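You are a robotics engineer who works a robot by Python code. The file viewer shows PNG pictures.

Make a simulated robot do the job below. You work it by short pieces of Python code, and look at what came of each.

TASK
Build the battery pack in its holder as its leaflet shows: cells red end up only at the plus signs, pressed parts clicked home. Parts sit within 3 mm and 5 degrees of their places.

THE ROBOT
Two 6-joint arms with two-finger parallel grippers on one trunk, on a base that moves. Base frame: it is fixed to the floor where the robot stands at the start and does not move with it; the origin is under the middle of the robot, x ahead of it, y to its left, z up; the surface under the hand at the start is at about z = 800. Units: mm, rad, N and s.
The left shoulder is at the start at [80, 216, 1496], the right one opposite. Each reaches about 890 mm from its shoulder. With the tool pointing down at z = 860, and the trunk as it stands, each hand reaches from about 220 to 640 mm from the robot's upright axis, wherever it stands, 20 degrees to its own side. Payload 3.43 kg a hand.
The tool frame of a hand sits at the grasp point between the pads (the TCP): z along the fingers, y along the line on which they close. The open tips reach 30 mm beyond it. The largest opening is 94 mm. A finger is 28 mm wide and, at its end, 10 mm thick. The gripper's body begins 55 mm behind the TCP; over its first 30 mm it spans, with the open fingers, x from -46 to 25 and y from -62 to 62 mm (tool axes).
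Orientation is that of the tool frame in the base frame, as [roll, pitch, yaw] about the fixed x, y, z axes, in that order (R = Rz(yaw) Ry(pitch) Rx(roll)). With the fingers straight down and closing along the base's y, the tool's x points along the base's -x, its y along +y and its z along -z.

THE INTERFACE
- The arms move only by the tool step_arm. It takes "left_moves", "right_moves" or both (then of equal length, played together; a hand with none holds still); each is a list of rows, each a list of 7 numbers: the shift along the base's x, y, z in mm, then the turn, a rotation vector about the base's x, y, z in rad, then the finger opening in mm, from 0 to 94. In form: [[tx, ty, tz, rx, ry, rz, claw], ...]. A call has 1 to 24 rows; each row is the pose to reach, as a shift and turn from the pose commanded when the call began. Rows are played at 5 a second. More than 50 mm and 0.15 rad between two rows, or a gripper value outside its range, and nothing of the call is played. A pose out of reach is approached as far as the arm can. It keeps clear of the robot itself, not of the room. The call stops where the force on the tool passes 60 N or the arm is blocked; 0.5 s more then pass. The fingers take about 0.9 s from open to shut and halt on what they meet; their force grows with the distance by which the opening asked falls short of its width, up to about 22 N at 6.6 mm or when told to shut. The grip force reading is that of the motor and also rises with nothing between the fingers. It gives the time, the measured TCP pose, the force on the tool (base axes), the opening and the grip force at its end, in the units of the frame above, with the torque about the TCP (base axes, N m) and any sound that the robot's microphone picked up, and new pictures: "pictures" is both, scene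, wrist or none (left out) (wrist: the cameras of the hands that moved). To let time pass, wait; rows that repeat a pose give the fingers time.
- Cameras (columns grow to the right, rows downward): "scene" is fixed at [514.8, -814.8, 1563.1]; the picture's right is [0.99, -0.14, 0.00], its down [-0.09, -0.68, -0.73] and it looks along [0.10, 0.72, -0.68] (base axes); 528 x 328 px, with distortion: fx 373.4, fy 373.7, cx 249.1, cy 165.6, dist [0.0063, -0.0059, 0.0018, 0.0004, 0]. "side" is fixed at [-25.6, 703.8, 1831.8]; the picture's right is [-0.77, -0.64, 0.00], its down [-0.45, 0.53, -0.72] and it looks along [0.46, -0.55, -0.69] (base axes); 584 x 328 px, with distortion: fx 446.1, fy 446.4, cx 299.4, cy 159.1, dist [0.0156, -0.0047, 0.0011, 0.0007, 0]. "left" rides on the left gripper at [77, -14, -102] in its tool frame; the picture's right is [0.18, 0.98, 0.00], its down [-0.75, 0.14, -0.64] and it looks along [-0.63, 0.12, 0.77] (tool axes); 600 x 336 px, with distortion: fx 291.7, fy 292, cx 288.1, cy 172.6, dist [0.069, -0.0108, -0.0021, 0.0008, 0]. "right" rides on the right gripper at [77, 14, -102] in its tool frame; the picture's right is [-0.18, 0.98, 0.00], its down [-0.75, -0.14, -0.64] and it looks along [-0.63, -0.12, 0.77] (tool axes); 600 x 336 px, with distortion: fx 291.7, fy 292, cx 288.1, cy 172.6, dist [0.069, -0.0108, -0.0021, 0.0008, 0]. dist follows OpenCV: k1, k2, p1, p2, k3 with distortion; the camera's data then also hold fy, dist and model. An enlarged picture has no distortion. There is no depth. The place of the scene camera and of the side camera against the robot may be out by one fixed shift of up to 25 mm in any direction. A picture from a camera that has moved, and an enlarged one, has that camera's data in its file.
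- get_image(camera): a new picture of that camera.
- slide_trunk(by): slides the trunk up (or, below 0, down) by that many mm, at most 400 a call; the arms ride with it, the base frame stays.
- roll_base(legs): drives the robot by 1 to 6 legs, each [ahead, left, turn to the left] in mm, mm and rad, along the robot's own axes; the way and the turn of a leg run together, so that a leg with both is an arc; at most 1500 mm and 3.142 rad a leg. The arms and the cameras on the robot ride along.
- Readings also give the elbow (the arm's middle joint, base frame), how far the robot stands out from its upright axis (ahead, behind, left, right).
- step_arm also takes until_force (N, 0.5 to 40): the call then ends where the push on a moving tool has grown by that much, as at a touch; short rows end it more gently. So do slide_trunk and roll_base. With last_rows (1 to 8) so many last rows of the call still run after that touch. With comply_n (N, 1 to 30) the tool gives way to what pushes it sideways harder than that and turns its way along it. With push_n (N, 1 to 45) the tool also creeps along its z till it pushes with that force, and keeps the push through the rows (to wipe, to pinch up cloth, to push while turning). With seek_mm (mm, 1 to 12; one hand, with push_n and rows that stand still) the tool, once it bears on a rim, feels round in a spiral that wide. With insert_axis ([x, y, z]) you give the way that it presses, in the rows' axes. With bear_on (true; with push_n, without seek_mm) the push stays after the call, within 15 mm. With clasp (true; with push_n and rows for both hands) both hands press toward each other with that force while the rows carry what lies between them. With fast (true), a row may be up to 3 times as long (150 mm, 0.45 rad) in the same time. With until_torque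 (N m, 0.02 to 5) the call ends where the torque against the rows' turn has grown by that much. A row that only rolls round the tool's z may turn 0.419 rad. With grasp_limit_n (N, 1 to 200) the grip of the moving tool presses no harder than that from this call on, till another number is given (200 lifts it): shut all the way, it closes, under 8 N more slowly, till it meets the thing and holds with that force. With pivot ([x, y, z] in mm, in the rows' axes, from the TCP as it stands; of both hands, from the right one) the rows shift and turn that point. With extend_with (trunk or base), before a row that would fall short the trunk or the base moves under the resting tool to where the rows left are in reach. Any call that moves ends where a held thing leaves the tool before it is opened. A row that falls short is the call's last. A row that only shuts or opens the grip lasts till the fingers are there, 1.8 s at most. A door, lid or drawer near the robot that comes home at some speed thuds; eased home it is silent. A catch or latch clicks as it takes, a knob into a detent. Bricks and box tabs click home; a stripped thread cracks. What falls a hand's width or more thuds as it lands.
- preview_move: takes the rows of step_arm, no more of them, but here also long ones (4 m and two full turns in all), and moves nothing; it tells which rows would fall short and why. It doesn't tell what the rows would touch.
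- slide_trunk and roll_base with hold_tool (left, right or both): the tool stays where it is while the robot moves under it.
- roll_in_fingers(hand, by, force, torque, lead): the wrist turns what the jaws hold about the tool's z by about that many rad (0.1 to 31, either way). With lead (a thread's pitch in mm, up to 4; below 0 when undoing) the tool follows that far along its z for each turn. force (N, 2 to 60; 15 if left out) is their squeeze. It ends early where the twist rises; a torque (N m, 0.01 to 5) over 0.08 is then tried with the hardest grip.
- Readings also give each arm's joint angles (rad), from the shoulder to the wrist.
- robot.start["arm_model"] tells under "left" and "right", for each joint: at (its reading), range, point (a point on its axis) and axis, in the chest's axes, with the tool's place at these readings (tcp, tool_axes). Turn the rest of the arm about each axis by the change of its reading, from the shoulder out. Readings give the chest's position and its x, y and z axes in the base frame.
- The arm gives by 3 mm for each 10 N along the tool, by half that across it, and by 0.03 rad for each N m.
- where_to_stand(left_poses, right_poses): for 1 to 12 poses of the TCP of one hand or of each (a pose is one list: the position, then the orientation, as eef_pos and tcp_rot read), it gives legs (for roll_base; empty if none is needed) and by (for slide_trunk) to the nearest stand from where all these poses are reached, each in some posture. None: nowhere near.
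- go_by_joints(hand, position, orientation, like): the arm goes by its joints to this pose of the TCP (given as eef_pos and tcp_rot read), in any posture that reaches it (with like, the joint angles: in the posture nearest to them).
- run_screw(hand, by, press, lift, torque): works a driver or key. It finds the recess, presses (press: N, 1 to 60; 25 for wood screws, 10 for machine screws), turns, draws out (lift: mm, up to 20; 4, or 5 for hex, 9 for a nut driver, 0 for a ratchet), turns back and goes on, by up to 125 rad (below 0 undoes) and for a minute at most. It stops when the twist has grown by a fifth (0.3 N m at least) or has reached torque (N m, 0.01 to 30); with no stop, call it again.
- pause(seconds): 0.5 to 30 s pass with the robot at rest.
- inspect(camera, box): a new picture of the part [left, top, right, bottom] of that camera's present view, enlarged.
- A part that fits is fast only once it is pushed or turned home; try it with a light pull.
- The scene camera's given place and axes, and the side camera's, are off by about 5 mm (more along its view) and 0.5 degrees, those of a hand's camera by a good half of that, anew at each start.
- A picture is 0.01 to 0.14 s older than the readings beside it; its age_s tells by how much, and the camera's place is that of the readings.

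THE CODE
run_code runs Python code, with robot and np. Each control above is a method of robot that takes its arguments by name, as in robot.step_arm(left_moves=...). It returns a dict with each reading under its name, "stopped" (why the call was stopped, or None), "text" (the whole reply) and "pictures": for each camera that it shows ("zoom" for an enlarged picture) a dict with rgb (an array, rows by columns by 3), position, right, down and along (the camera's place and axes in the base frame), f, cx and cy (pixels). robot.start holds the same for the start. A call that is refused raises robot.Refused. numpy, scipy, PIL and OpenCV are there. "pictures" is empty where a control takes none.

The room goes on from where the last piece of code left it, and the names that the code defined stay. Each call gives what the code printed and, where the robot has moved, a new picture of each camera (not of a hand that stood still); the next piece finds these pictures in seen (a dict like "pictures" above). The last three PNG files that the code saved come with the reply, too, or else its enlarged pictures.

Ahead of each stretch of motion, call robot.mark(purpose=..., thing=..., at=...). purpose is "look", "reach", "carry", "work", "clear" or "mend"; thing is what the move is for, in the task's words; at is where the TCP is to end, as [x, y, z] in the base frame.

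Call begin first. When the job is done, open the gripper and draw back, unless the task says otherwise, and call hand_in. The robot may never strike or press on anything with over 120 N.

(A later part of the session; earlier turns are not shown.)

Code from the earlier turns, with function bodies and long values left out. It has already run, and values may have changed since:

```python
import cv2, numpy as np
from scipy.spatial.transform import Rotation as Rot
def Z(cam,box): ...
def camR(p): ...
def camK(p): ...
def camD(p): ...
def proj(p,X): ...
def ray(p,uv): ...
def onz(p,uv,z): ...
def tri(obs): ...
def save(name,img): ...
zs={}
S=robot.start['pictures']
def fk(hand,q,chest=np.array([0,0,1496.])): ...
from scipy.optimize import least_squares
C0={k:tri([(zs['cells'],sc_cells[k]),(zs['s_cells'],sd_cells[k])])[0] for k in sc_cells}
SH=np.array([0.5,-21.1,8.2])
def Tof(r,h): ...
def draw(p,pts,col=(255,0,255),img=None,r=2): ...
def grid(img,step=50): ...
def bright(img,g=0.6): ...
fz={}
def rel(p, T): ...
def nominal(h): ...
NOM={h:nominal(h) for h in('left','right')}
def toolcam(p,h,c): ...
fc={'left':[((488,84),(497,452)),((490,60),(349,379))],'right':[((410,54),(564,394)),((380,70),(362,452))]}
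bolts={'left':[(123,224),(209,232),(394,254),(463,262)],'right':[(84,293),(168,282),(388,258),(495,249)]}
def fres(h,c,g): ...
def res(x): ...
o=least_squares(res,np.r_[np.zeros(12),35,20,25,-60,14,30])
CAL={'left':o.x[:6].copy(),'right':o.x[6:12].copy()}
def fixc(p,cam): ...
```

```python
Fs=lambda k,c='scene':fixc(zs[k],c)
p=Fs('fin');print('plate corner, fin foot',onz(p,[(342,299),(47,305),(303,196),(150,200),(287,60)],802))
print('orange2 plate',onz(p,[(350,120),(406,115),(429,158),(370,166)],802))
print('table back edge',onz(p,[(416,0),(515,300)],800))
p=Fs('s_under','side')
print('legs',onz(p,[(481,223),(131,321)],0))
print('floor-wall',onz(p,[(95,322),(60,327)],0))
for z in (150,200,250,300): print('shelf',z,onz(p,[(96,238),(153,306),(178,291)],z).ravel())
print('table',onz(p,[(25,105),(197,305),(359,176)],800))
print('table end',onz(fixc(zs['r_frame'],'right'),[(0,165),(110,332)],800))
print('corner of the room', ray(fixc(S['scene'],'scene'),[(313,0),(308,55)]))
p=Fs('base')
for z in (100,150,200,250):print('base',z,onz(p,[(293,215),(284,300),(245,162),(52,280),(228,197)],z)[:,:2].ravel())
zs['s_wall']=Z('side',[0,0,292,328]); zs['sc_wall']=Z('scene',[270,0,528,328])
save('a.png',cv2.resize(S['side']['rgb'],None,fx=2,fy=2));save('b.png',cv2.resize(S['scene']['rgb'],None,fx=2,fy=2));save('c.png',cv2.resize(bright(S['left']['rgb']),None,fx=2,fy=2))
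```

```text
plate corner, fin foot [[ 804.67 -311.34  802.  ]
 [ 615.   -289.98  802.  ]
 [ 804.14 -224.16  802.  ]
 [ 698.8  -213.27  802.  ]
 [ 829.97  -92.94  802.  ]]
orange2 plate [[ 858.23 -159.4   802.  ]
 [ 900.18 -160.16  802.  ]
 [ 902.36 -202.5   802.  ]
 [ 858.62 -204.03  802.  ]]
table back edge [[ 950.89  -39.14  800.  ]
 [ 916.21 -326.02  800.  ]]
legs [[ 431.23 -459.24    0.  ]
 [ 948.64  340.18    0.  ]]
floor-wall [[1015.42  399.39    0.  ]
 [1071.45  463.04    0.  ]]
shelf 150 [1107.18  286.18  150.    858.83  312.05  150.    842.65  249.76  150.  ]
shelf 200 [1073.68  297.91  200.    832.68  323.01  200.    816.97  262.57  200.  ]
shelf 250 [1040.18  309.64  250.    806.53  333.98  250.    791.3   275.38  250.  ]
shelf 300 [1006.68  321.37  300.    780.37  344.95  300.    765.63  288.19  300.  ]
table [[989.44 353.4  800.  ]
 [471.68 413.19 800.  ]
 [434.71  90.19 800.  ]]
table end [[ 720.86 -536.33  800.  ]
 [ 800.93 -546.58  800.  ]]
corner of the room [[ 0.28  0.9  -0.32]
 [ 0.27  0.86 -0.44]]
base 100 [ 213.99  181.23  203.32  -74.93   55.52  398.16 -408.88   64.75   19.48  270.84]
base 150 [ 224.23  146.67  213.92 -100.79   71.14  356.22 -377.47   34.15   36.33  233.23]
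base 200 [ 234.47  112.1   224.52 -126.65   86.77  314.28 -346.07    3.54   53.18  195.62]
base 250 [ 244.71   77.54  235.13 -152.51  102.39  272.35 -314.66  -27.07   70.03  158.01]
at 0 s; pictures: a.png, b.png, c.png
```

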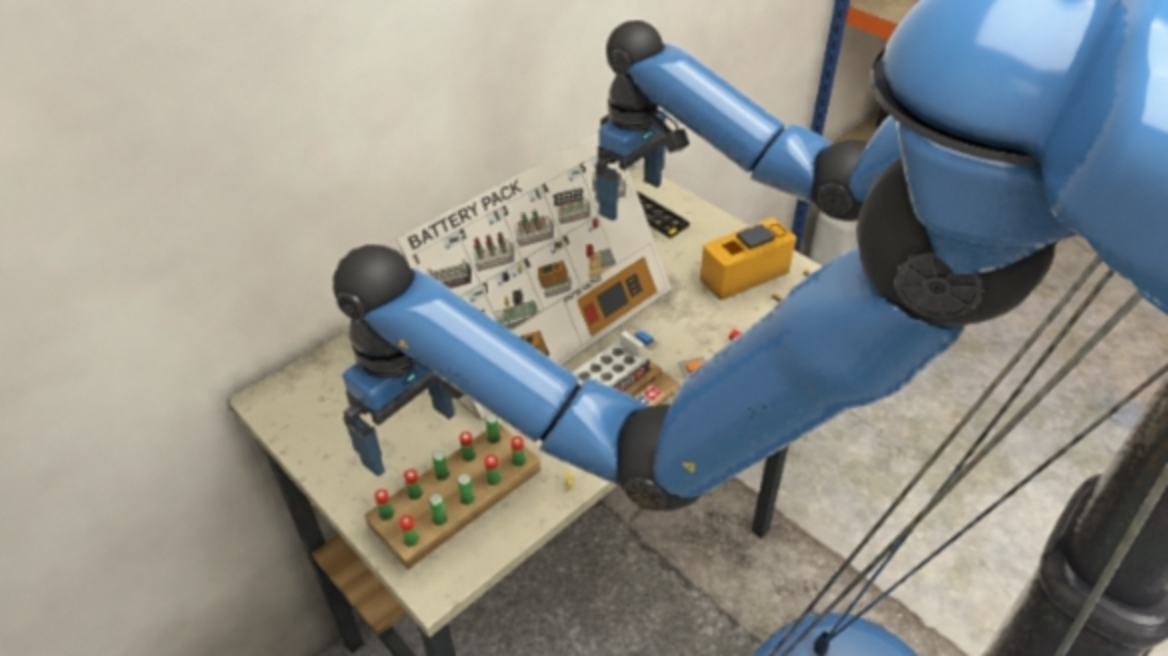

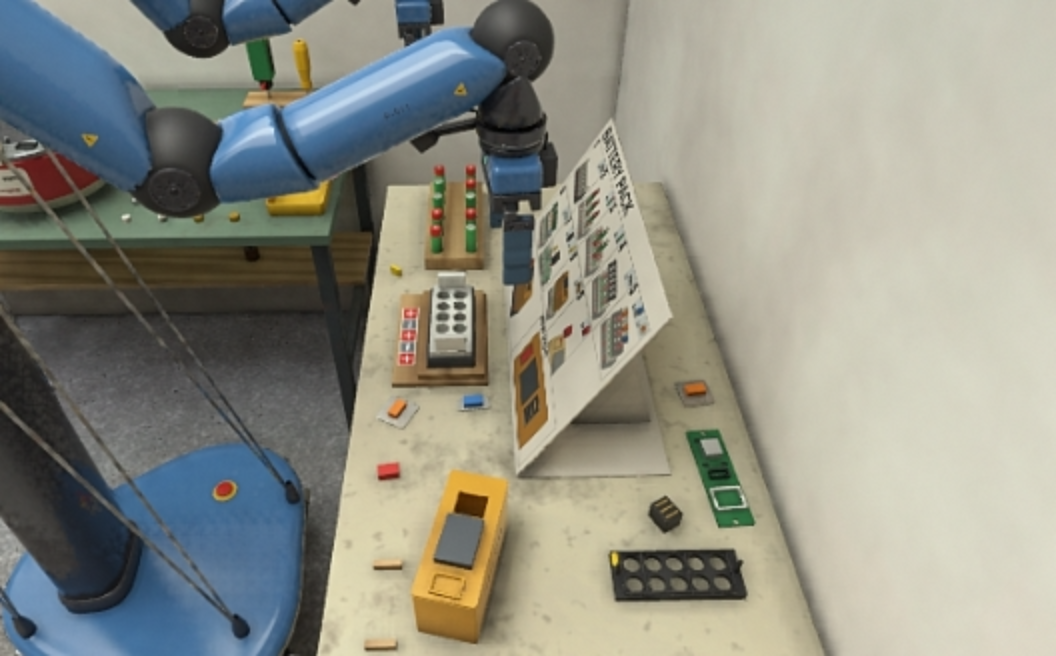

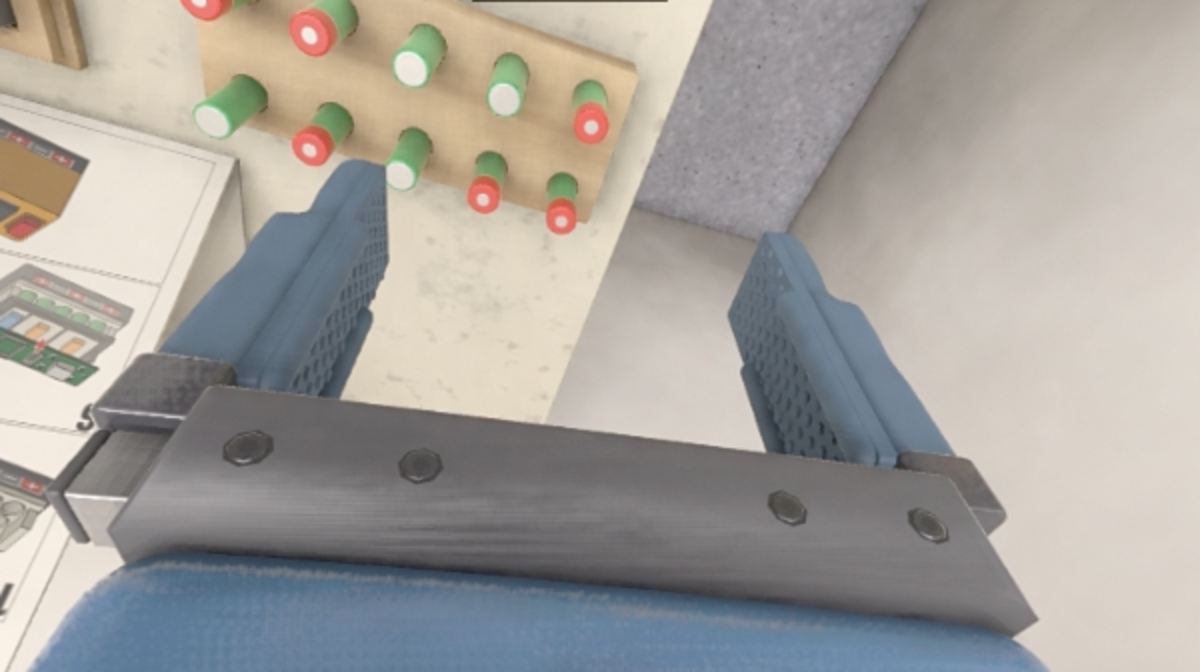

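```python
p=fixc(S['left'],'left')
W=onz(p,[(320,103.5),(378,119),(396,113),(461,0)],0);print(W)
print(onz(fixc(S['side'],'side'),[(168,319),(160,326)],0))
print(onz(p,[(355,0),(274,210)],800))
def Rtool(yaw,tilt=None):
    R=Rot.from_euler('z',yaw).as_matrix()@np.diag([-1.,1,-1])
    if tilt is not None: R=Rot.from_rotvec(tilt).as_matrix()@R
    return R
def pose6(P,R): return list(map(float,P))+list(map(float,Rot.from_matrix(R).as_euler('xyz')))
y0=-0.11
Lp=[pose6(P,Rtool(y0)) for P in [(627,342,880),(627,342,950),(552,166,950),(541,-70,950),(570,-72,880),(482,139,832)]]
Rp=[pose6((770,-445,832),Rtool(y0)),pose6((556,-22,900),Rtool(y0+1.57)),pose6((880,-182,832),Rtool(0)),pose6((861,-329,832),Rtool(1.57)),pose6((456,-269,832),Rtool(0))]
print(robot.where_to_stand(left_poses=Lp)['text'])
print(robot.where_to_stand(right_poses=Rp)['text'])
print(robot.where_to_stand(left_poses=Lp,right_poses=Rp)['text'])
```

```text
[[1019.81  567.      0.  ]
 [1047.33  843.26    0.  ]
 [1005.44  909.49    0.  ]
 [ 569.61  941.85    0.  ]]
[[997.75 345.4   -0.  ]
 [998.81 386.92  -0.  ]]
[[517.13 405.54 800.  ]
 [867.28 369.47 800.  ]]
legs: [[225.0, -75.0, 0.0]]
by: 0.0
legs: [[300.0, -75.0, 0.0]]
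by: -100.0
legs: None
by: None
at 0 s; pictures: scene, side
```

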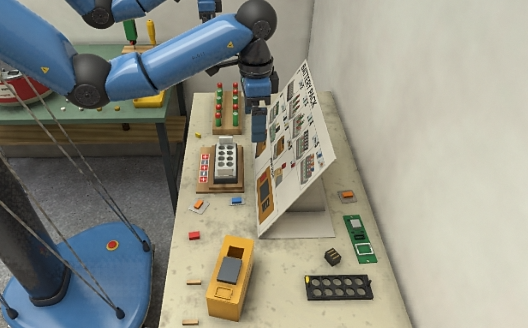

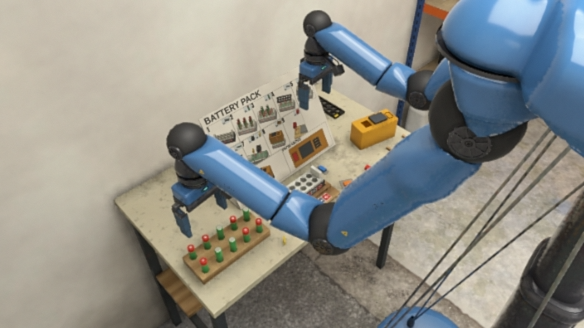

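```python
L1=np.hypot(174.2,319.9);L2=np.hypot(304.0,99.4)
a1=np.arctan2(174.2,319.9)-0.39671; a2=np.arctan2(304.0,-99.4)-(0.39671+1.60605)
def Rz(a): return np.array([[np.cos(a),-np.sin(a),0],[np.sin(a),np.cos(a),0],[0,0,1.]])
def ik(h,P,R,stand):
    bx,by,hd,zc=stand; s=1 if h=='left' else -1
    Rb=Rz(hd); sh=np.array([bx,by,zc])+Rb@np.array([79.6,s*215.6,0])
    w=np.array(P,float)-205*R[:,2]; d=Rb.T@(w-sh); hh=np.hypot(d[0],d[1]); az=np.arctan2(d[1],d[0]); D=np.hypot(hh,d[2])
    if D>L1+L2-3.5 or D<150: return None
    b=np.arctan2(hh,-d[2]); A=np.arccos((L1**2+D*D-L2**2)/(2*L1*D)); B=np.arccos((L2**2+D*D-L1**2)/(2*L2*D))
    q2=b-A-a1; q24=b+B-a2; q4=q24-q2
    er=Rz(hd+az)@np.array([1.,0,0]); et=Rz(hd+az)@np.array([0,1.,0]); ez=np.array([0,0,1.])
    el=sh+L1*(np.sin(b-A)*er-np.cos(b-A)*ez)
    fa=np.sin(q24)*er-np.cos(q24)*ez
    q6=-np.arccos(np.clip(fa@R[:,2],-1,1))
    n=np.cross(fa,R[:,2]); n/=max(np.linalg.norm(n),1e-9)
    q5=np.arctan2(np.cross(et,n)@fa,et@n)
    q7=np.arctan2(np.cross(n,R[:,1])@(-R[:,2]),n@R[:,1])
    m=min(1.8675-abs(az),q2+1.15,2.16-q2,q4-0.035,2.5656-q4,2.007-abs(q6),3.0-abs(q7),2.86-abs(q5))
    return dict(q=np.array([az,q2,q4,q5,q6,q7]),m=m,sh=sh,el=el,w=w,fa=fa,D=D)
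print(ik('right',robot.start['right_eef_pos'],Rtool(0),(0,0,0,1496)))
LB0=np.array([615.,-286,800]);LB1=np.array([661.,135,800]);LT0=np.array([766.,-303,1065]);LT1=np.array([810.5,120,1065])
e1=(LB1-LB0);l1=np.linalg.norm(e1);e1/=l1;e2=LT0-LB0;e2-=e1*(e1@e2);l2=np.linalg.norm(e2);e2/=l2
def dleaf(X):
    Y=X-LB0;a=np.clip(Y@e1,0,l1);b=np.clip(Y@e2,0,l2)
    return np.linalg.norm(Y-a[:,None]*e1-b[:,None]*e2,axis=1)
def dwall(X): return ((942+0.105*(X[:,1]+182))-X[:,0])*0.9945
def handpts(op=40):
    pts=[]
    yb=max(48,op/2+16)
    for x in(-46,-10,25):
        for y in(-yb,0,yb):
            for z in(-55,-85,-115): pts.append([x,y,z,0])
    for x in(-14,14):
        for y in(-op/2-10,op/2+10): pts.append([x,y,30,0]);pts.append([x,y*1.2,0,0])
    return np.array(pts,float)
def clear(h,P,R,stand,op=40):
    k=ik(h,P,R,stand)
    if k is None: return None
    hp=handpts(op); s=-1 if h=='left' else 1
    hp=np.vstack([hp,[[84,s*14,-110,26],[55,0,-125,15],[0,0,-135,42],[0,0,-165,40],[0,0,-205,45]]])
    X=np.array(P,float)+hp[:,:3]@R.T; rr=hp[:,3]
    t=np.linspace(0,230,24)[:,None]; X=np.vstack([X,k['w']-t*k['fa'],k['el'][None]]); rr=np.r_[rr,np.linspace(36,44,24),55]
    return dict(m=k['m'],leaf=(dleaf(X)-rr).min(),wall=(dwall(X)-rr).min(),D=k['D'],q=k['q'],el=k['el'])
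uw=np.array([np.sin(0.105),np.cos(0.105),0]);vw=np.array([np.cos(0.105),-np.sin(0.105),0])
out=[]
for bx in (150,200,250,300):
  for by in (-50,-100,-150,-200,-250):
    for hd in (-0.3,-0.1,0.1,0.3):
      for tl in (0,.25,.5,.75):
        best=None
        for zc in range(1150,1510,25):
          for yaw in (0,np.pi/2-0.105):
            R=Rtool(yaw,vw*tl); tip=np.array([880,-182,803.]); P=tip-R[:,2]*30+np.array([0,0,14*np.sin(tl)])
            c=clear('right',P,R,(bx,by,hd,zc))
            if c and c['m']>0.05:
                sc_=min(c['leaf'],c['wall']*2)
                if best is None or sc_>best[0]: best=(round(sc_),bx,by,hd,tl,zc,round(yaw,2),round(c['leaf']),round(c['wall']),round(c['m'],2))
        if best and best[0]>8: out.append(best)
for b in out: print(b)
```

```text
{'q': array([ 0.1 ,  0.59,  1.35,  0.  , -1.94, -0.1 ]), 'm': np.float64(0.07012722003273542), 'sh': array([  79.6, -215.6, 1496. ]), 'el': array([ 309.7 , -193.  , 1214.53]), 'w': array([ 618.1, -162.7, 1293.7]), 'fa': array([0.93, 0.09, 0.36]), 'D': np.float64(577.672874557911)}
(10, 150, -150, -0.1, 0.75, 1150, 0, 10, 11, np.float64(0.48))
(9, 150, -150, 0.1, 0.75, 1150, 0, 9, 11, np.float64(0.33))
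(22, 150, -200, 0.1, 0.75, 1150, 0, 22, 11, np.float64(0.39))
(18, 150, -200, 0.3, 0.75, 1150, 1.47, 18, 14, np.float64(0.28))
(27, 150, -250, 0.1, 0.75, 1225, 1.47, 28, 14, np.float64(0.62))
(27, 150, -250, 0.3, 0.75, 1225, 1.47, 27, 14, np.float64(0.5))
(12, 200, -150, -0.3, 0.75, 1150, 0, 12, 11, np.float64(0.5))
(13, 200, -150, -0.1, 0.75, 1150, 1.47, 13, 14, np.float64(0.33))
(11, 200, -150, 0.1, 0.75, 1150, 0, 11, 11, np.float64(0.22))
(22, 200, -200, -0.3, 0.75, 1150, 0, 22, 11, np.float64(0.46))
(26, 200, -200, -0.1, 0.75, 1150, 1.47, 26, 14, np.float64(0.4))
(26, 200, -200, 0.1, 0.75, 1150, 1.47, 26, 14, np.float64(0.29))
(22, 200, -200, 0.3, 0.75, 1150, 1.47, 22, 14, np.float64(0.2))
(27, 200, -250, -0.1, 0.75, 1250, 1.47, 30, 14, np.float64(0.53))
(27, 200, -250, 0.1, 0.75, 1300, 1.47, 29, 14, np.float64(0.7))
(27, 200, -250, 0.3, 0.75, 1300, 1.47, 27, 14, np.float64(0.58))
(16, 250, -150, -0.3, 0.75, 1150, 0, 16, 11, np.float64(0.33))
(16, 250, -150, -0.1, 0.75, 1150, 1.47, 16, 14, np.float64(0.23))
(13, 250, -150, 0.1, 0.75, 1150, 1.47, 13, 14, np.float64(0.15))
(27, 250, -200, -0.3, 0.75, 1150, 1.47, 28, 14, np.float64(0.4))
(27, 250, -200, -0.1, 0.75, 1200, 1.47, 28, 14, np.float64(0.39))
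(27, 250, -200, 0.1, 0.75, 1200, 1.47, 28, 14, np.float64(0.31))
(27, 250, -200, 0.3, 0.75, 1150, 1.47, 27, 14, np.float64(0.13))
(27, 250, -250, -0.3, 0.75, 1250, 1.47, 31, 14, np.float64(0.57))
(27, 250, -250, -0.1, 0.75, 1350, 1.47, 28, 14, np.float64(0.45))
(12, 250, -250, 0.1, 0.5, 1150, 1.47, 12, 14, np.float64(0.15))
(27, 250, -250, 0.1, 0.75, 1375, 1.47, 29, 14, np.float64(0.77))
(15, 250, -250, 0.3, 0.5, 1150, 0, 15, 11, np.float64(0.06))
(27, 250, -250, 0.3, 0.75, 1350, 1.47, 28, 14, np.float64(0.64))
(19, 300, -150, -0.3, 0.75, 1150, 0, 19, 11, np.float64(0.23))
(20, 300, -150, -0.1, 0.75, 1150, 0, 20, 11, np.float64(0.16))
(19, 300, -150, 0.1, 0.75, 1150, 0, 19, 11, np.float64(0.09))
(27, 300, -200, -0.3, 0.75, 1250, 1.47, 27, 14, np.float64(0.5))
(27, 300, -200, -0.1, 0.75, 1275, 1.47, 28, 14, np.float64(0.48))
(27, 300, -200, 0.1, 0.75, 1250, 1.47, 28, 14, np.float64(0.36))
(27, 300, -200, 0.3, 0.75, 1175, 1.47, 29, 14, np.float64(0.14))
(9, 300, -250, -0.3, 0.5, 1150, 1.47, 9, 14, np.float64(0.25))
(27, 300, -250, -0.3, 0.75, 1350, 1.47, 30, 14, np.float64(0.5))
(17, 300, -250, -0.1, 0.5, 1150, 1.47, 17, 14, np.float64(0.16))
(27, 300, -250, -0.1, 0.75, 1400, 1.47, 30, 14, np.float64(0.63))
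(24, 300, -250, 0.1, 0.5, 1150, 1.47, 24, 14, np.float64(0.07))
(27, 300, -250, 0.1, 0.75, 1450, 1.47, 27, 14, np.float64(0.64))
(21, 300, -250, 0.3, 0.5, 1175, 0, 21, 11, np.float64(0.06))
(27, 300, -250, 0.3, 0.75, 1425, 1.47, 28, 14, np.float64(0.8))
at 0 s; pictures: none, as the robot has not moved
```

```python
zs['leg']=Z('side',[330,200,480,328]); zs['leg2']=Z('side',[340,90,440,170])
p=fixc(zs['leg'],'side');img=bright(p['rgb'])
def poly(p,pts,img,col=(255,0,255),closed=True,th=1):
    u=(proj(p,pts)*16).round().astype(np.int32);cv2.polylines(img,[u],closed,col,th,cv2.LINE_AA,4);return img
def sq(c,a,b,yaw,z): 
    return np.array([[c[0],c[1],z]])+np.array([[-a,-b,0],[a,-b,0],[a,b,0],[-a,b,0]])@Rz(yaw).T
for z in(0,300):poly(p,sq((425,-470),18,18,-.11,z),img)
def lobes(st,z):
    t=np.linspace(0,2*np.pi,60);P=np.vstack([np.c_[209*np.cos(a)+123*np.cos(t),209*np.sin(a)+123*np.sin(t)] for a in(np.pi,np.pi/3,-np.pi/3)])
    H=cv2.convexHull(P.astype(np.float32)).reshape(-1,2)
    return np.c_[H,np.full(len(H),z)]@Rz(st[2]).T+[st[0],st[1],0]
poly(p,lobes((0,0,0),200),img);save('a.png',grid(img))
p=fixc(zs['base'],'scene');img=bright(p['rgb']);poly(p,lobes((0,0,0),200),img);poly(p,lobes((0,0,0),100),img,(0,255,0));save('b.png',grid(img))
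```

```text
at 0 s; pictures: a.png, b.png
```

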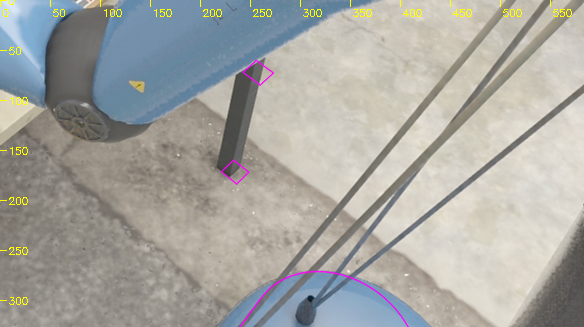

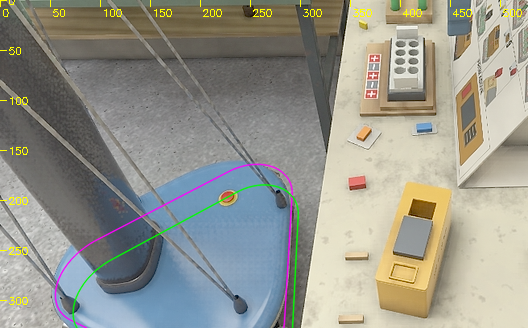

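```python
p=fixc(zs['base'],'scene')
ol=onz(p,[(293,215),(290,192),(278,173),(260,164),(235,160),(210,163),(180,175),(145,195),(75,245),(52,280),(290,255),(284,300),(275,325)],190)[:,:2];print(ol)
print(onz(fixc(zs['leg'],'side'),[(217,168),(229,178),(240,168)],0))
print(onz(fixc(zs['leg'],'side'),[(240,320),(280,283),(320,273),(370,283),(410,312)],190))
OL=np.vstack([ol,ol*[1,-1],lobes((0,0,0),0)[:,:2]]);OL=cv2.convexHull(OL.astype(np.float32))
def legclear(st):
    q=Rz(-st[2])[:2,:2]@(np.array([442,-476.])-st[:2]);return -cv2.pointPolygonTest(OL,(float(q[0]),float(q[1])),True)-24
def tiltpose(tip,yaw,tl):
    # closing axis along Rz(yaw)x, camera toward -y side, wrist leaning to -y
    R=Rtool(np.pi/2+yaw,Rz(yaw)[:,0]*tl);low=np.array([-14,0,30.]);return np.array(tip,float)-R@low,R
out=[]
for hd in (-0.3,-0.15,0,0.15,0.3):
  for by in range(-150,-420,-30):
    bx=320
    while legclear(np.array([bx,by,hd]))<28: bx-=5
    res_=[]
    for tip,yaws,tls in (((880,-182,803),(-.1,-.2),(.7,.85)),((861,-340,801),(-.05,),(0,))):
      best=(-99,)
      for zc in range(1150,1510,25):
        for yaw in yaws:
          for tl in tls:
            P,R=tiltpose(tip,yaw,tl)
            if tl==0:P=np.array(tip)+[0,0,30.]
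            c=clear('right',P,R,(bx,by,hd,zc),44)
            if c and c['m']>0.05:
                s_=min(c['leaf'],c['wall']*2)+zc/1000
                if s_>best[0]: best=(round(s_,1),zc,yaw,tl,round(c['leaf']),round(c['wall']))
      res_.append(best)
    print(hd,bx,by,(np.array([bx,by])+Rz(hd)[:2,:2]@[80,-216]).round(),[tuple(map(float,b)) for b in res_])
```

```text
[[ 232.42  119.01]
 [ 220.42  196.62]
 [ 182.56  268.6 ]
 [ 128.05  309.1 ]
 [  53.59  334.31]
 [ -17.88  332.91]
 [ -97.11  299.87]
 [-181.3   241.69]
 [-326.27  104.06]
 [-352.35    9.66]
 [ 230.57   -1.51]
 [ 222.4  -121.47]
 [ 205.08 -180.52]]
[[ 454.11 -455.34    0.  ]
 [ 425.46 -451.51    0.  ]
 [ 421.33 -482.75    0.  ]]
[[ 233.91 -137.01  190.  ]
 [ 218.47 -227.08  190.  ]
 [ 179.5  -281.18  190.  ]
 [ 112.31 -315.84  190.  ]
 [  43.94 -312.19  190.  ]]
-0.3 270 -150 [ 283. -380.] [(35.9, 1150.0, -0.2, 0.85, 35.0, 18.0), (12.1, 1200.0, -0.05, 0.0, 11.0, 15.0)]
-0.3 245 -180 [ 258. -410.] [(37.2, 1275.0, -0.2, 0.85, 36.0, 18.0), (17.7, 1175.0, -0.05, 0.0, 17.0, 15.0)]
-0.3 230 -210 [ 243. -440.] [(37.1, 1250.0, -0.2, 0.85, 42.0, 18.0), (22.9, 1150.0, -0.05, 0.0, 22.0, 15.0)]
-0.3 220 -240 [ 233. -470.] [(37.1, 1225.0, -0.2, 0.85, 48.0, 18.0), (26.6, 1150.0, -0.05, 0.0, 25.0, 15.0)]
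-0.3 205 -270 [ 218. -500.] [(37.1, 1175.0, -0.2, 0.85, 54.0, 18.0), (28.1, 1150.0, -0.05, 0.0, 27.0, 15.0)]
-0.3 195 -300 [ 208. -530.] [(-99.0,), (-99.0,)]
-0.3 185 -330 [ 198. -560.] [(-99.0,), (-99.0,)]
-0.3 180 -360 [ 193. -590.] [(-99.0,), (-99.0,)]
-0.3 170 -390 [ 183. -620.] [(-99.0,), (-99.0,)]
-0.15 250 -150 [ 297. -376.] [(35.0, 1150.0, -0.2, 0.85, 34.0, 18.0), (10.9, 1225.0, -0.05, 0.0, 10.0, 15.0)]
-0.15 220 -180 [ 267. -406.] [(37.2, 1275.0, -0.2, 0.85, 36.0, 18.0), (17.5, 1175.0, -0.05, 0.0, 16.0, 15.0)]
-0.15 205 -210 [ 252. -436.] [(37.2, 1275.0, -0.2, 0.85, 41.0, 18.0), (23.1, 1150.0, -0.05, 0.0, 22.0, 15.0)]
-0.15 195 -240 [ 242. -466.] [(37.1, 1225.0, -0.2, 0.85, 49.0, 18.0), (27.0, 1150.0, -0.05, 0.0, 26.0, 15.0)]
-0.15 185 -270 [ 232. -496.] [(37.1, 1175.0, -0.2, 0.85, 56.0, 18.0), (29.9, 1150.0, -0.05, 0.0, 29.0, 15.0)]
-0.15 180 -300 [ 227. -526.] [(37.1, 1175.0, -0.2, 0.85, 60.0, 18.0), (30.7, 1175.0, -0.05, 0.0, 30.0, 15.0)]
-0.15 175 -330 [ 222. -556.] [(-99.0,), (-99.0,)]
-0.15 170 -360 [ 217. -586.] [(-99.0,), (-99.0,)]
-0.15 165 -390 [ 212. -616.] [(-99.0,), (-99.0,)]
0 235 -150 [ 315. -366.] [(32.2, 1150.0, -0.2, 0.85, 31.0, 18.0), (8.6, 1250.0, -0.05, 0.0, 7.0, 15.0)]
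0 205 -180 [ 285. -396.] [(37.1, 1250.0, -0.2, 0.85, 36.0, 18.0), (15.7, 1200.0, -0.05, 0.0, 15.0, 15.0)]
0 180 -210 [ 260. -426.] [(37.2, 1275.0, -0.2, 0.85, 40.0, 18.0), (21.0, 1175.0, -0.05, 0.0, 20.0, 15.0)]
0 170 -240 [ 250. -456.] [(37.1, 1250.0, -0.2, 0.85, 46.0, 18.0), (26.6, 1150.0, -0.05, 0.0, 25.0, 15.0)]
0 160 -270 [ 240. -486.] [(37.1, 1225.0, -0.2, 0.85, 52.0, 18.0), (29.8, 1150.0, -0.05, 0.0, 29.0, 15.0)]
0 160 -300 [ 240. -516.] [(37.1, 1175.0, -0.2, 0.85, 61.0, 18.0), (30.7, 1200.0, -0.05, 0.0, 30.0, 15.0)]
0 155 -330 [ 235. -546.] [(37.1, 1175.0, -0.2, 0.85, 64.0, 18.0), (30.7, 1200.0, -0.05, 0.0, 31.0, 15.0)]
0 155 -360 [ 235. -576.] [(37.0, 1150.0, -0.2, 0.85, 69.0, 18.0), (30.7, 1150.0, -0.05, 0.0, 36.0, 15.0)]
0 155 -390 [ 235. -606.] [(-99.0,), (-99.0,)]
0.15 235 -150 [ 346. -352.] [(27.3, 1175.0, -0.1, 0.85, 26.0, 13.0), (5.3, 1275.0, -0.05, 0.0, 4.0, 15.0)]
0.15 195 -180 [ 306. -382.] [(37.0, 1150.0, -0.2, 0.85, 36.0, 18.0), (12.8, 1225.0, -0.05, 0.0, 12.0, 15.0)]
0.15 170 -210 [ 281. -412.] [(37.2, 1275.0, -0.2, 0.85, 39.0, 18.0), (18.9, 1200.0, -0.05, 0.0, 18.0, 15.0)]
0.15 150 -240 [ 261. -442.] [(37.2, 1275.0, -0.2, 0.85, 43.0, 18.0), (24.0, 1175.0, -0.05, 0.0, 23.0, 15.0)]
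0.15 140 -270 [ 251. -472.] [(37.1, 1250.0, -0.2, 0.85, 49.0, 18.0), (29.2, 1150.0, -0.05, 0.0, 28.0, 15.0)]
0.15 135 -300 [ 246. -502.] [(37.1, 1225.0, -0.2, 0.85, 55.0, 18.0), (30.7, 1175.0, -0.05, 0.0, 30.0, 15.0)]
0.15 135 -330 [ 246. -532.] [(37.1, 1225.0, -0.2, 0.85, 59.0, 18.0), (30.8, 1225.0, -0.05, 0.0, 30.0, 15.0)]
0.15 135 -360 [ 246. -562.] [(37.1, 1175.0, -0.2, 0.85, 68.0, 18.0), (30.8, 1225.0, -0.05, 0.0, 33.0, 15.0)]
0.15 140 -390 [ 251. -592.] [(37.1, 1175.0, -0.2, 0.85, 72.0, 18.0), (30.7, 1200.0, -0.05, 0.0, 37.0, 15.0)]
0.3 230 -150 [ 370. -333.] [(21.5, 1150.0, -0.1, 0.85, 20.0, 13.0), (2.3, 1500.0, -0.05, 0.0, 1.0, 15.0)]
0.3 190 -180 [ 330. -363.] [(31.4, 1150.0, -0.2, 0.85, 30.0, 18.0), (8.4, 1250.0, -0.05, 0.0, 7.0, 15.0)]
0.3 165 -210 [ 305. -393.] [(37.1, 1250.0, -0.2, 0.85, 36.0, 18.0), (15.3, 1225.0, -0.05, 0.0, 14.0, 15.0)]
0.3 140 -240 [ 280. -423.] [(37.2, 1325.0, -0.2, 0.85, 38.0, 18.0), (21.0, 1200.0, -0.05, 0.0, 20.0, 15.0)]
0.3 125 -270 [ 265. -453.] [(37.2, 1275.0, -0.2, 0.85, 46.0, 18.0), (26.4, 1175.0, -0.05, 0.0, 25.0, 15.0)]
0.3 115 -300 [ 255. -483.] [(37.1, 1250.0, -0.2, 0.85, 52.0, 18.0), (30.7, 1150.0, -0.05, 0.0, 30.0, 15.0)]
0.3 110 -330 [ 250. -513.] [(37.1, 1225.0, -0.2, 0.85, 58.0, 18.0), (30.7, 1200.0, -0.05, 0.0, 31.0, 15.0)]
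0.3 115 -360 [ 255. -543.] [(37.1, 1225.0, -0.2, 0.85, 63.0, 18.0), (30.8, 1225.0, -0.05, 0.0, 33.0, 15.0)]
0.3 120 -390 [ 260. -573.] [(37.1, 1225.0, -0.2, 0.85, 67.0, 18.0), (30.8, 1225.0, -0.05, 0.0, 36.0, 15.0)]
at 0 s; pictures: none, as the robot has not moved
```

```python
def show(r,hs=('left','right')):
    print('t',r['time_s'],'stopped:',r['stopped'])
    for h in hs:
        print(h,r[h+'_eef_pos'],r[h+'_tcp_rot'],'F',r[h+'_ft_force'],'T',r[h+'_ft_torque'],'op',r[h+'_opening'],r[h+'_gripper_force'])
    for l in r['text'].split('\n'):
        if not any(l.startswith(k) for k in('left_','right_','time_s','trunk travel','stands out','chest axes')): print('  ',l)
robot.mark(purpose='reach',thing='cells',at=[698,65,1070])
r=robot.roll_base(legs=[[45,-190,0],[110,-80,0]]);show(r);last=r
```

```text
t 3.5 stopped: None
left [700.7, 63.9, 1068.5] [3.14, 0.0, -3.139] F [0.0, -0.2, -0.3] T [-0.02, 0.0, 0.02] op 94.1 0.1
right [775.0, -434.4, 1087.8] [3.139, -0.002, 3.14] F [0.8, 0.0, -0.2] T [0.01, 0.02, 0.04] op 94.0 0.1
   robot x, y, heading: [155.9, -271.0, 0.002]
   chest position: [159.1, -272.5, 1494.7]
at 4 s; pictures: scene, right, left, side
```

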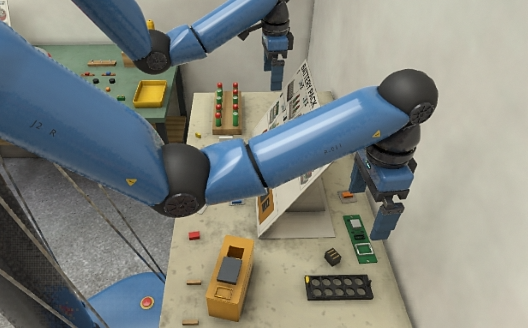

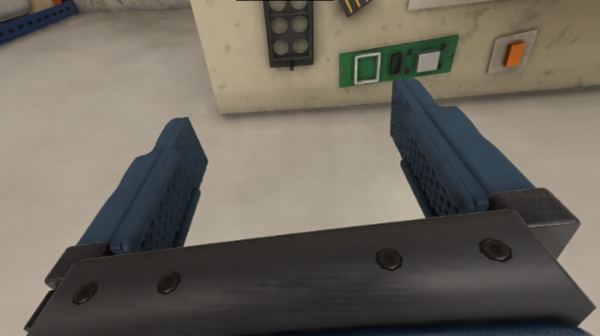

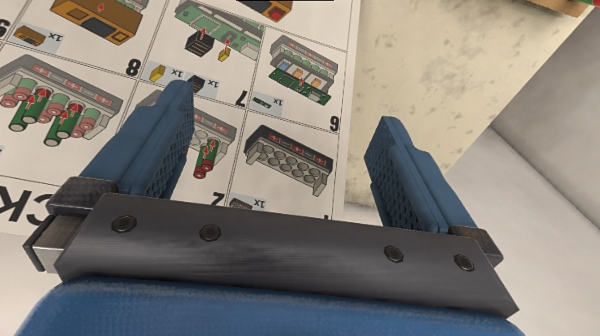

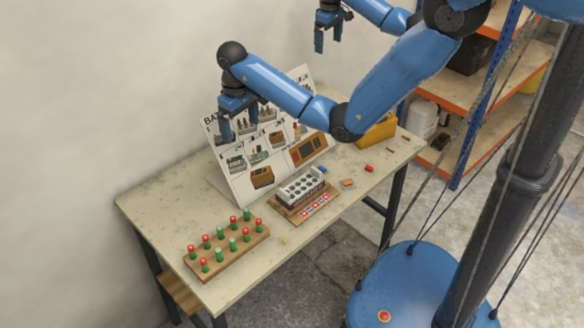

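```python
def ZF(cam,box,key=None):
    p=fixc(Z(cam,box),cam)
    if key: V[key]=p
    return p
V={}
for c in('left','right'): print(c,rel(seen[c],Tof(last,c))[1])
a=ZF('left',[245,25,355,125],'L6');b=ZF('left',[140,0,270,85],'L7');c=ZF('left',[225,115,345,205],'L1');d=ZF('left',[0,45,130,150],'L3')
save('a.png',np.vstack([np.hstack([a['rgb'][::-1,::-1],b['rgb'][::-1,::-1]]),np.hstack([c['rgb'][::-1,::-1],d['rgb'][::-1,::-1]])]))
a=ZF('right',[335,25,465,98],'Rboard');b=ZF('right',[465,20,565,80],'Ror2');c=ZF('right',[255,0,385,73],'Rframe')
save('b.png',np.vstack([np.hstack([a['rgb'],b['rgb']]),np.hstack([c['rgb'],c['rgb']*0])]))
a=ZF('side',[258,160,356,228],'Shold');b=ZF('side',[310,150,410,205],'Ssmall')
save('c.png',np.hstack([a['rgb'],b['rgb']]))
```

```text
left [  78.64  -14.43 -103.92]
right [  76.83   15.34 -102.31]
at 4 s; pictures: a.png, b.png, c.png
```

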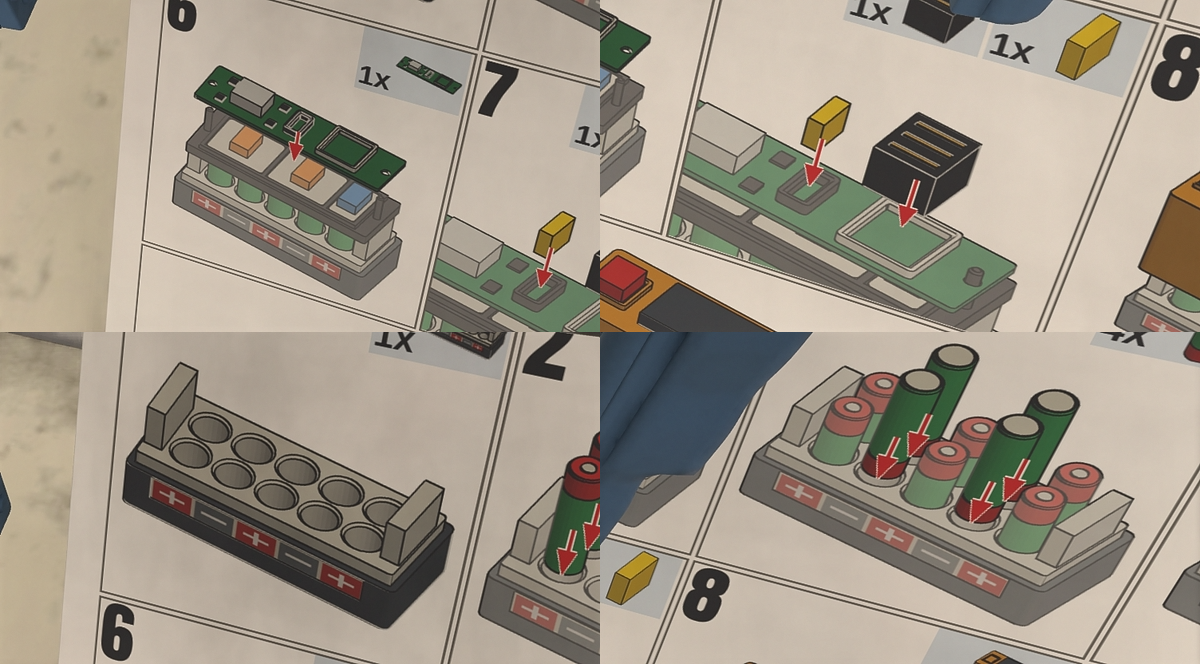

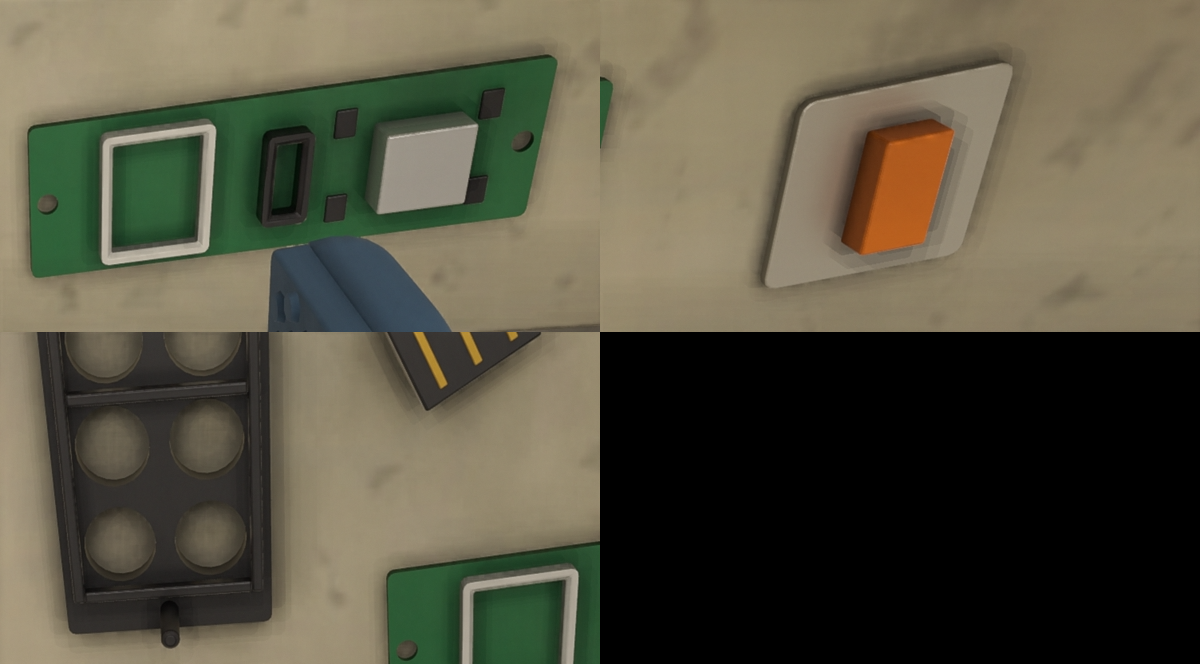

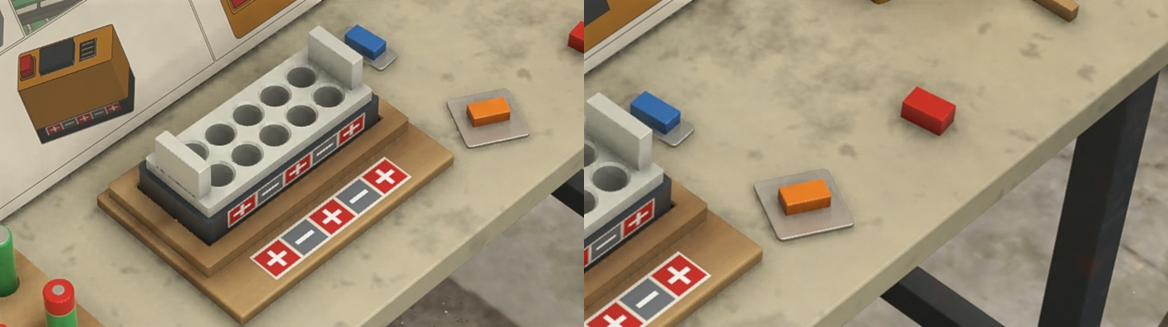

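```python
from scipy.interpolate import PchipInterpolator
from scipy.spatial.transform import Slerp
TM={h:(Rot.from_rotvec(CAL[h][:3]).as_matrix()@NOM[h][0],NOM[h][1]+CAL[h][3:6]) for h in NOM}  # true mounts from finger fit
MS={h:[rel(S[h],Tof(robot.start,h)),rel(seen[h],Tof(last,h))] for h in NOM}
MIR=np.diag([1,-1,1.]);MIC=np.diag([-1,1,1.])
def mount(h):
    o='left' if h=='right' else 'right'
    Rs=[m[0] for m in MS[h]]+[MIC@m[0]@MIR for m in MS[o]];ts=[m[1] for m in MS[h]]+[MIR@m[1] for m in MS[o]]
    t=np.mean(ts,0);s=-1 if h=='left' else 1
    t=np.clip(t,[76.5,s*14-.5,-102.5],[77.5,s*14+.5,-101.5])
    return Rot.from_matrix(Rs).mean().as_matrix(),t
def toolpose(p,h):
    Rm,tm=mount(h);R=camR(p).T@Rm
    return np.array(p['position'])-R@tm,R
def fixc(p,cam):
    q=dict(p);q['raw']={k:p[k] for k in('position','right','down','along')}
    if cam in('scene','side'): q['position']=np.array(p['position'])+SH
    else:
        P,R=toolpose(p,cam);q['P'],q['R']=P,R
        q['position']=P+R@TM[cam][1];q['right'],q['down'],q['along']=TM[cam][0]@R.T
    return q
CUR={};OP={'left':94,'right':94};PIC={}
def upd(r,hs):
    global last
    last=r
    for h in hs:
        p=r['pictures'].get(h) if r.get('pictures') else None
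        if p is None: p=robot.get_image(camera=h)['pictures'][h]
        MS[h].append(rel(p,Tof(r,h)));CUR[h]=toolpose(p,h);PIC[h]=fixc(p,h)
def yawof(R): return float(np.arctan2(-R[0,1],R[1,1]))
def rep(r,hs):
    print('t',r['time_s'],'stopped:',r['stopped'])
    for h in hs:
        P,R=CUR[h];print(' ',h,P.round(1),'yaw %.3f'%yawof(R),'z-axis',(R[:,2]*1000).round(0),'F',r[h+'_ft_force'],'T',r[h+'_ft_torque'],'op',r[h+'_opening'],r[h+'_gripper_force'])
    for l in r['text'].split('\n'):
        if not any(l.startswith(k) for k in('left_','right_','time_s','trunk travel','stands out','chest ','robot x','at ')): print('   ',l)
def path(h,wps,v=42,w=0.13,n=None,start=None,ease=True):
    # wps: (P,R or None,opening or None); smooth path through them -> absolute samples
    P0,R0=CUR[h] if start is None else start
    Ps=[np.array(P0)];Rs=[R0];Os=[OP[h]]
    for P,R,o in wps:
        Ps.append(Ps[-1] if P is None else np.array(P,float));Rs.append(Rs[-1] if R is None else R);Os.append(Os[-1] if o is None else o)
    rot=Rot.from_matrix(Rs);c=[0]
    for i in range(1,len(Ps)): c.append(c[-1]+max(np.linalg.norm(Ps[i]-Ps[i-1])/v,(rot[i]*rot[i-1].inv()).magnitude()/w,0.05))
    f=PchipInterpolator(c,Ps) if len(Ps)>2 else (lambda s:Ps[0]+np.outer(np.array(s)/c[-1],Ps[1]-Ps[0]))
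    sl=Slerp(c,rot);ss=np.linspace(0,c[-1],600);PP=f(ss);RR=sl(ss)
    dc=np.maximum(np.linalg.norm(np.diff(PP,axis=0),axis=1)/v,(RR[1:]*RR[:-1].inv()).magnitude()/w)+1e-6;cc=np.r_[0,np.cumsum(dc)]
    N=int(np.ceil(cc[-1]+(1.3 if ease else 0))) if n is None else n
    N=max(N,1);sp=np.ones(N)
    if ease and N>2: sp[0]=.55;sp[-1]=.3;sp[-2]=min(sp[-2],.75)
    s=np.interp(np.cumsum(sp)/sp.sum()*cc[-1],cc,ss);s=np.clip(s,0,c[-1])
    return [(p,R,float(np.interp(x,c,Os))) for p,R,x in zip(f(s),sl(s).as_matrix(),s)]
def torows(h,samples):
    P0,R0=CUR[h]
    return [[*map(float,p-P0),*map(float,Rot.from_matrix(R@R0.T).as_rotvec()),float(np.clip(o,0,94))] for p,R,o in samples]
def play(h,samples,quiet=False,**kw):
    rows=torows(h,samples)
    r=robot.step_arm(**{h+'_moves':rows},pictures='wrist',**kw);OP[h]=rows[-1][6];upd(r,[h])
    if not quiet or r['stopped']: rep(r,[h])
    return r
def go(h,wps,v=42,w=0.13,n=None,ease=True,**kw): return play(h,path(h,wps,v,w,n,ease=ease),**kw)
def trunk(by,**kw):
    r=robot.slide_trunk(by=by,**kw);upd(r,['left','right']);rep(r,['left','right']);print('chest',r['chest position']);return r
def stand(): 
    c=last['chest position'];return (c[0],c[1],last['robot x, y, heading'][2],c[2])
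YH=-0.11
robot.mark(purpose='reach',thing='cell, red end up',at=[552,166,925])
trunk(-55)
r=go('left',[((600,135,985),Rtool(YH*.7),50),((552,166,925),Rtool(YH),36)])
```

```text
t 4.8 stopped: None
  left [ 699.2   65.6 1013.9] yaw 0.004 z-axis [    1.    -1. -1000.] F [-0.2, 0.5, 0.4] T [-0.01, 0.01, -0.02] op 94.1 0.0
  right [ 774.4 -432.  1034.3] yaw -0.002 z-axis [    0.     1. -1000.] F [-0.3, 0.3, -0.2] T [0.01, -0.01, 0.01] op 94.0 0.1
chest [156.2, -272.3, 1440.8]
t 5.5 stopped: None
  left [ 683.2   76.4 1012.2] yaw -0.005 z-axis [    0.    -1. -1000.] F [0.2, 0.0, 0.3] T [0.01, 0.01, 0.01] op 75.2 0.1
    left hand out of reach, approached as far as the arm can: row 2 (row 2: joint 5 at its end (1 is at the shoulder); short by 38.0 mm and 0.017 rad)
    left joints allow a turn about the tool's z of: [2.618, -3.316]
at 6 s; pictures: scene, right, left, side
```

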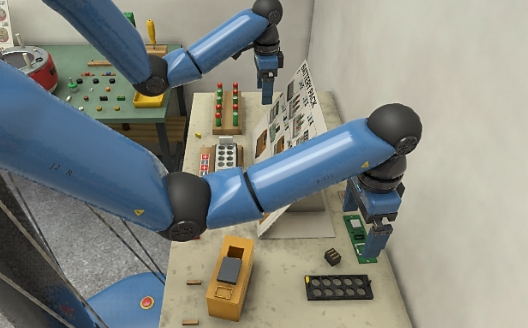

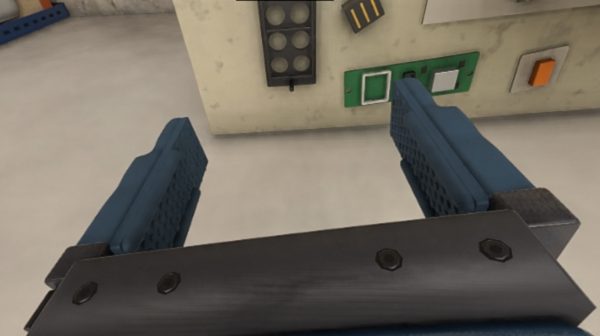

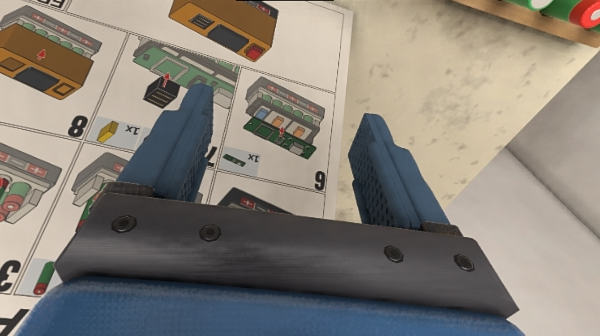

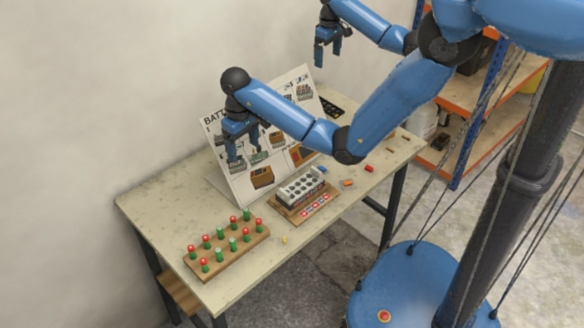

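```python
def check(h,samples,st=None,verbose=True):
    st=stand() if st is None else st;ms=[];lf=[];wl=[]
    for p,R,o in samples:
        c=clear(h,p,R,st,o)
        if c is None: ms.append(-9);continue
        ms.append(c['m']);lf.append(c['leaf']);wl.append(c['wall'])
    if verbose: print('rows',len(samples),'joint margin %.3f@%d leaf %.0f wall %.0f'%(min(ms),int(np.argmin(ms)),min(lf or [0]),min(wl or [0])))
    return min(ms),min(lf or [0]),min(wl or [0])
sm=path('left',[((630,118,965),Rtool(YH*.5),55),((552,166,925),Rtool(YH),36)]);OP['left']=75
sm=path('left',[((630,118,965),Rtool(YH*.5),55),((552,166,925),Rtool(YH),36)])
check('left',sm);pv=robot.preview_move(left_moves=torows('left',sm));print(pv)
for P in [(627,342,885),(627,342,930),(541,-70,945),(541,-70,960),(545,25,945),(552,166,950)]:
    print(P,ik('left',P,Rtool(YH),stand()))
```

```text
rows 6 joint margin 0.023@0 leaf 56 wall 248
{'stopped': None, 'text': 'every row is in reach', 'every row is in reach': '', 'pictures': {}}
(627, 342, 885) {'q': array([ 0.79,  0.66,  0.76,  0.  , -1.41, -0.9 ]), 'm': np.float64(0.5942949712241588), 'sh': array([ 235.37,  -56.34, 1440.8 ]), 'el': array([ 411.14,  122.44, 1176.56]), 'w': array([ 627.,  342., 1090.]), 'fa': array([ 0.69,  0.7 , -0.16]), 'D': np.float64(659.6298187938503)}
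(627, 342, 930) {'q': array([ 0.79,  0.62,  0.97,  0.  , -1.59, -0.9 ]), 'm': np.float64(0.42090420742182744), 'sh': array([ 235.37,  -56.34, 1440.8 ]), 'el': array([ 403.9 ,  115.08, 1167.14]), 'w': array([ 627.,  342., 1135.]), 'fa': array([0.7 , 0.71, 0.02]), 'D': np.float64(636.839460022703)}
(541, -70, 945) {'q': array([-0.05, -0.12,  2.04,  0.  , -1.92, -0.07]), 'm': np.float64(0.08865146425643244), 'sh': array([ 235.37,  -56.34, 1440.8 ]), 'el': array([ 230.01,  -56.1 , 1076.58]), 'w': array([ 541.,  -70., 1150.]), 'fa': array([ 0.94, -0.04,  0.34]), 'D': np.float64(422.0920865319863)}
(541, -70, 960) {'q': array([-0.05, -0.11,  2.07,  0.  , -1.97, -0.07]), 'm': np.float64(0.04005075795800117), 'sh': array([ 235.37,  -56.34, 1440.8 ]), 'el': array([ 233.94,  -56.28, 1076.55]), 'w': array([ 541.,  -70., 1165.]), 'fa': array([ 0.92, -0.04,  0.39]), 'D': np.float64(411.9013589597949)}
(545, 25, 945) {'q': array([ 0.25, -0.08,  2.  ,  0.  , -1.92, -0.37]), 'm': np.float64(0.0888680271911948), 'sh': array([ 235.37,  -56.34, 1440.8 ]), 'el': array([ 243.9 ,  -54.1 , 1076.65]), 'w': array([ 545.,   25., 1150.]), 'fa': array([0.91, 0.24, 0.34]), 'D': np.float64(432.49579689560414)}
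(552, 166, 950) {'q': array([ 0.61,  0.11,  1.8 ,  0.  , -1.91, -0.72]), 'm': np.float64(0.09750118775030936), 'sh': array([ 235.37,  -56.34, 1440.8 ]), 'el': array([ 296.72,  -13.26, 1084.34]), 'w': array([ 552.,  166., 1155.]), 'fa': array([0.77, 0.54, 0.33]), 'D': np.float64(481.01214182744644)}
at 6 s; pictures: scene, side
```

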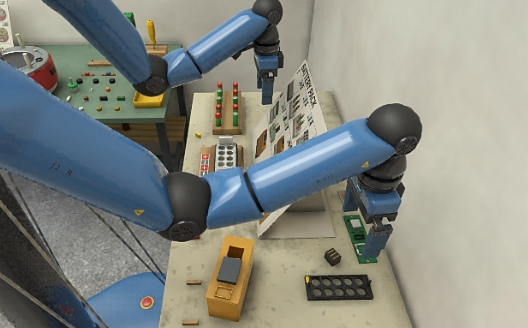

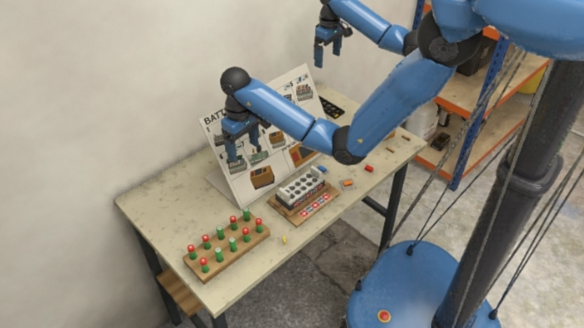

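```python
def go(h,wps,v=42,w=0.13,n=None,ease=True,minm=0.005,**kw):
    sm=path(h,wps,v,w,n,ease=ease);m,lf,wl=check(h,sm,verbose=not kw.get('quiet',False))
    if m<minm or lf<8 or wl<5 or len(sm)>24: raise RuntimeError('path not safe %s'%((m,lf,wl,len(sm)),))
    pv=robot.preview_move(**{h+'_moves':torows(h,sm)})
    if 'every row is in reach' not in pv['text'] and not kw.get('extend_with'): raise RuntimeError(pv['text'])
    return play(h,sm,**kw)
r=go('left',[((630,118,965),Rtool(YH*.5),55),((552,166,925),Rtool(YH),36)])
img=PIC['left']['rgb'].copy()
def circ(c,r,n=32):
    t=np.linspace(0,2*np.pi,n,endpoint=False);return np.array(c,float)+np.c_[r*np.cos(t),r*np.sin(t),0*t]
for k in C0: poly(PIC['left'],circ(C0[k]+SH,9),img)
save('a.png',cv2.resize(img,None,fx=2,fy=2))
```

```text
rows 6 joint margin 0.023@0 leaf 56 wall 248
t 7.4 stopped: None
  left [550.2 166.9 926.1] yaw -0.112 z-axis [    7.     0. -1000.] F [0.1, 0.8, 0.2] T [0.03, -0.03, -0.01] op 41.1 0.0
    left joints allow a turn about the tool's z of: [2.269, -3.665]
at 7 s; pictures: scene, left, side, a.png
```

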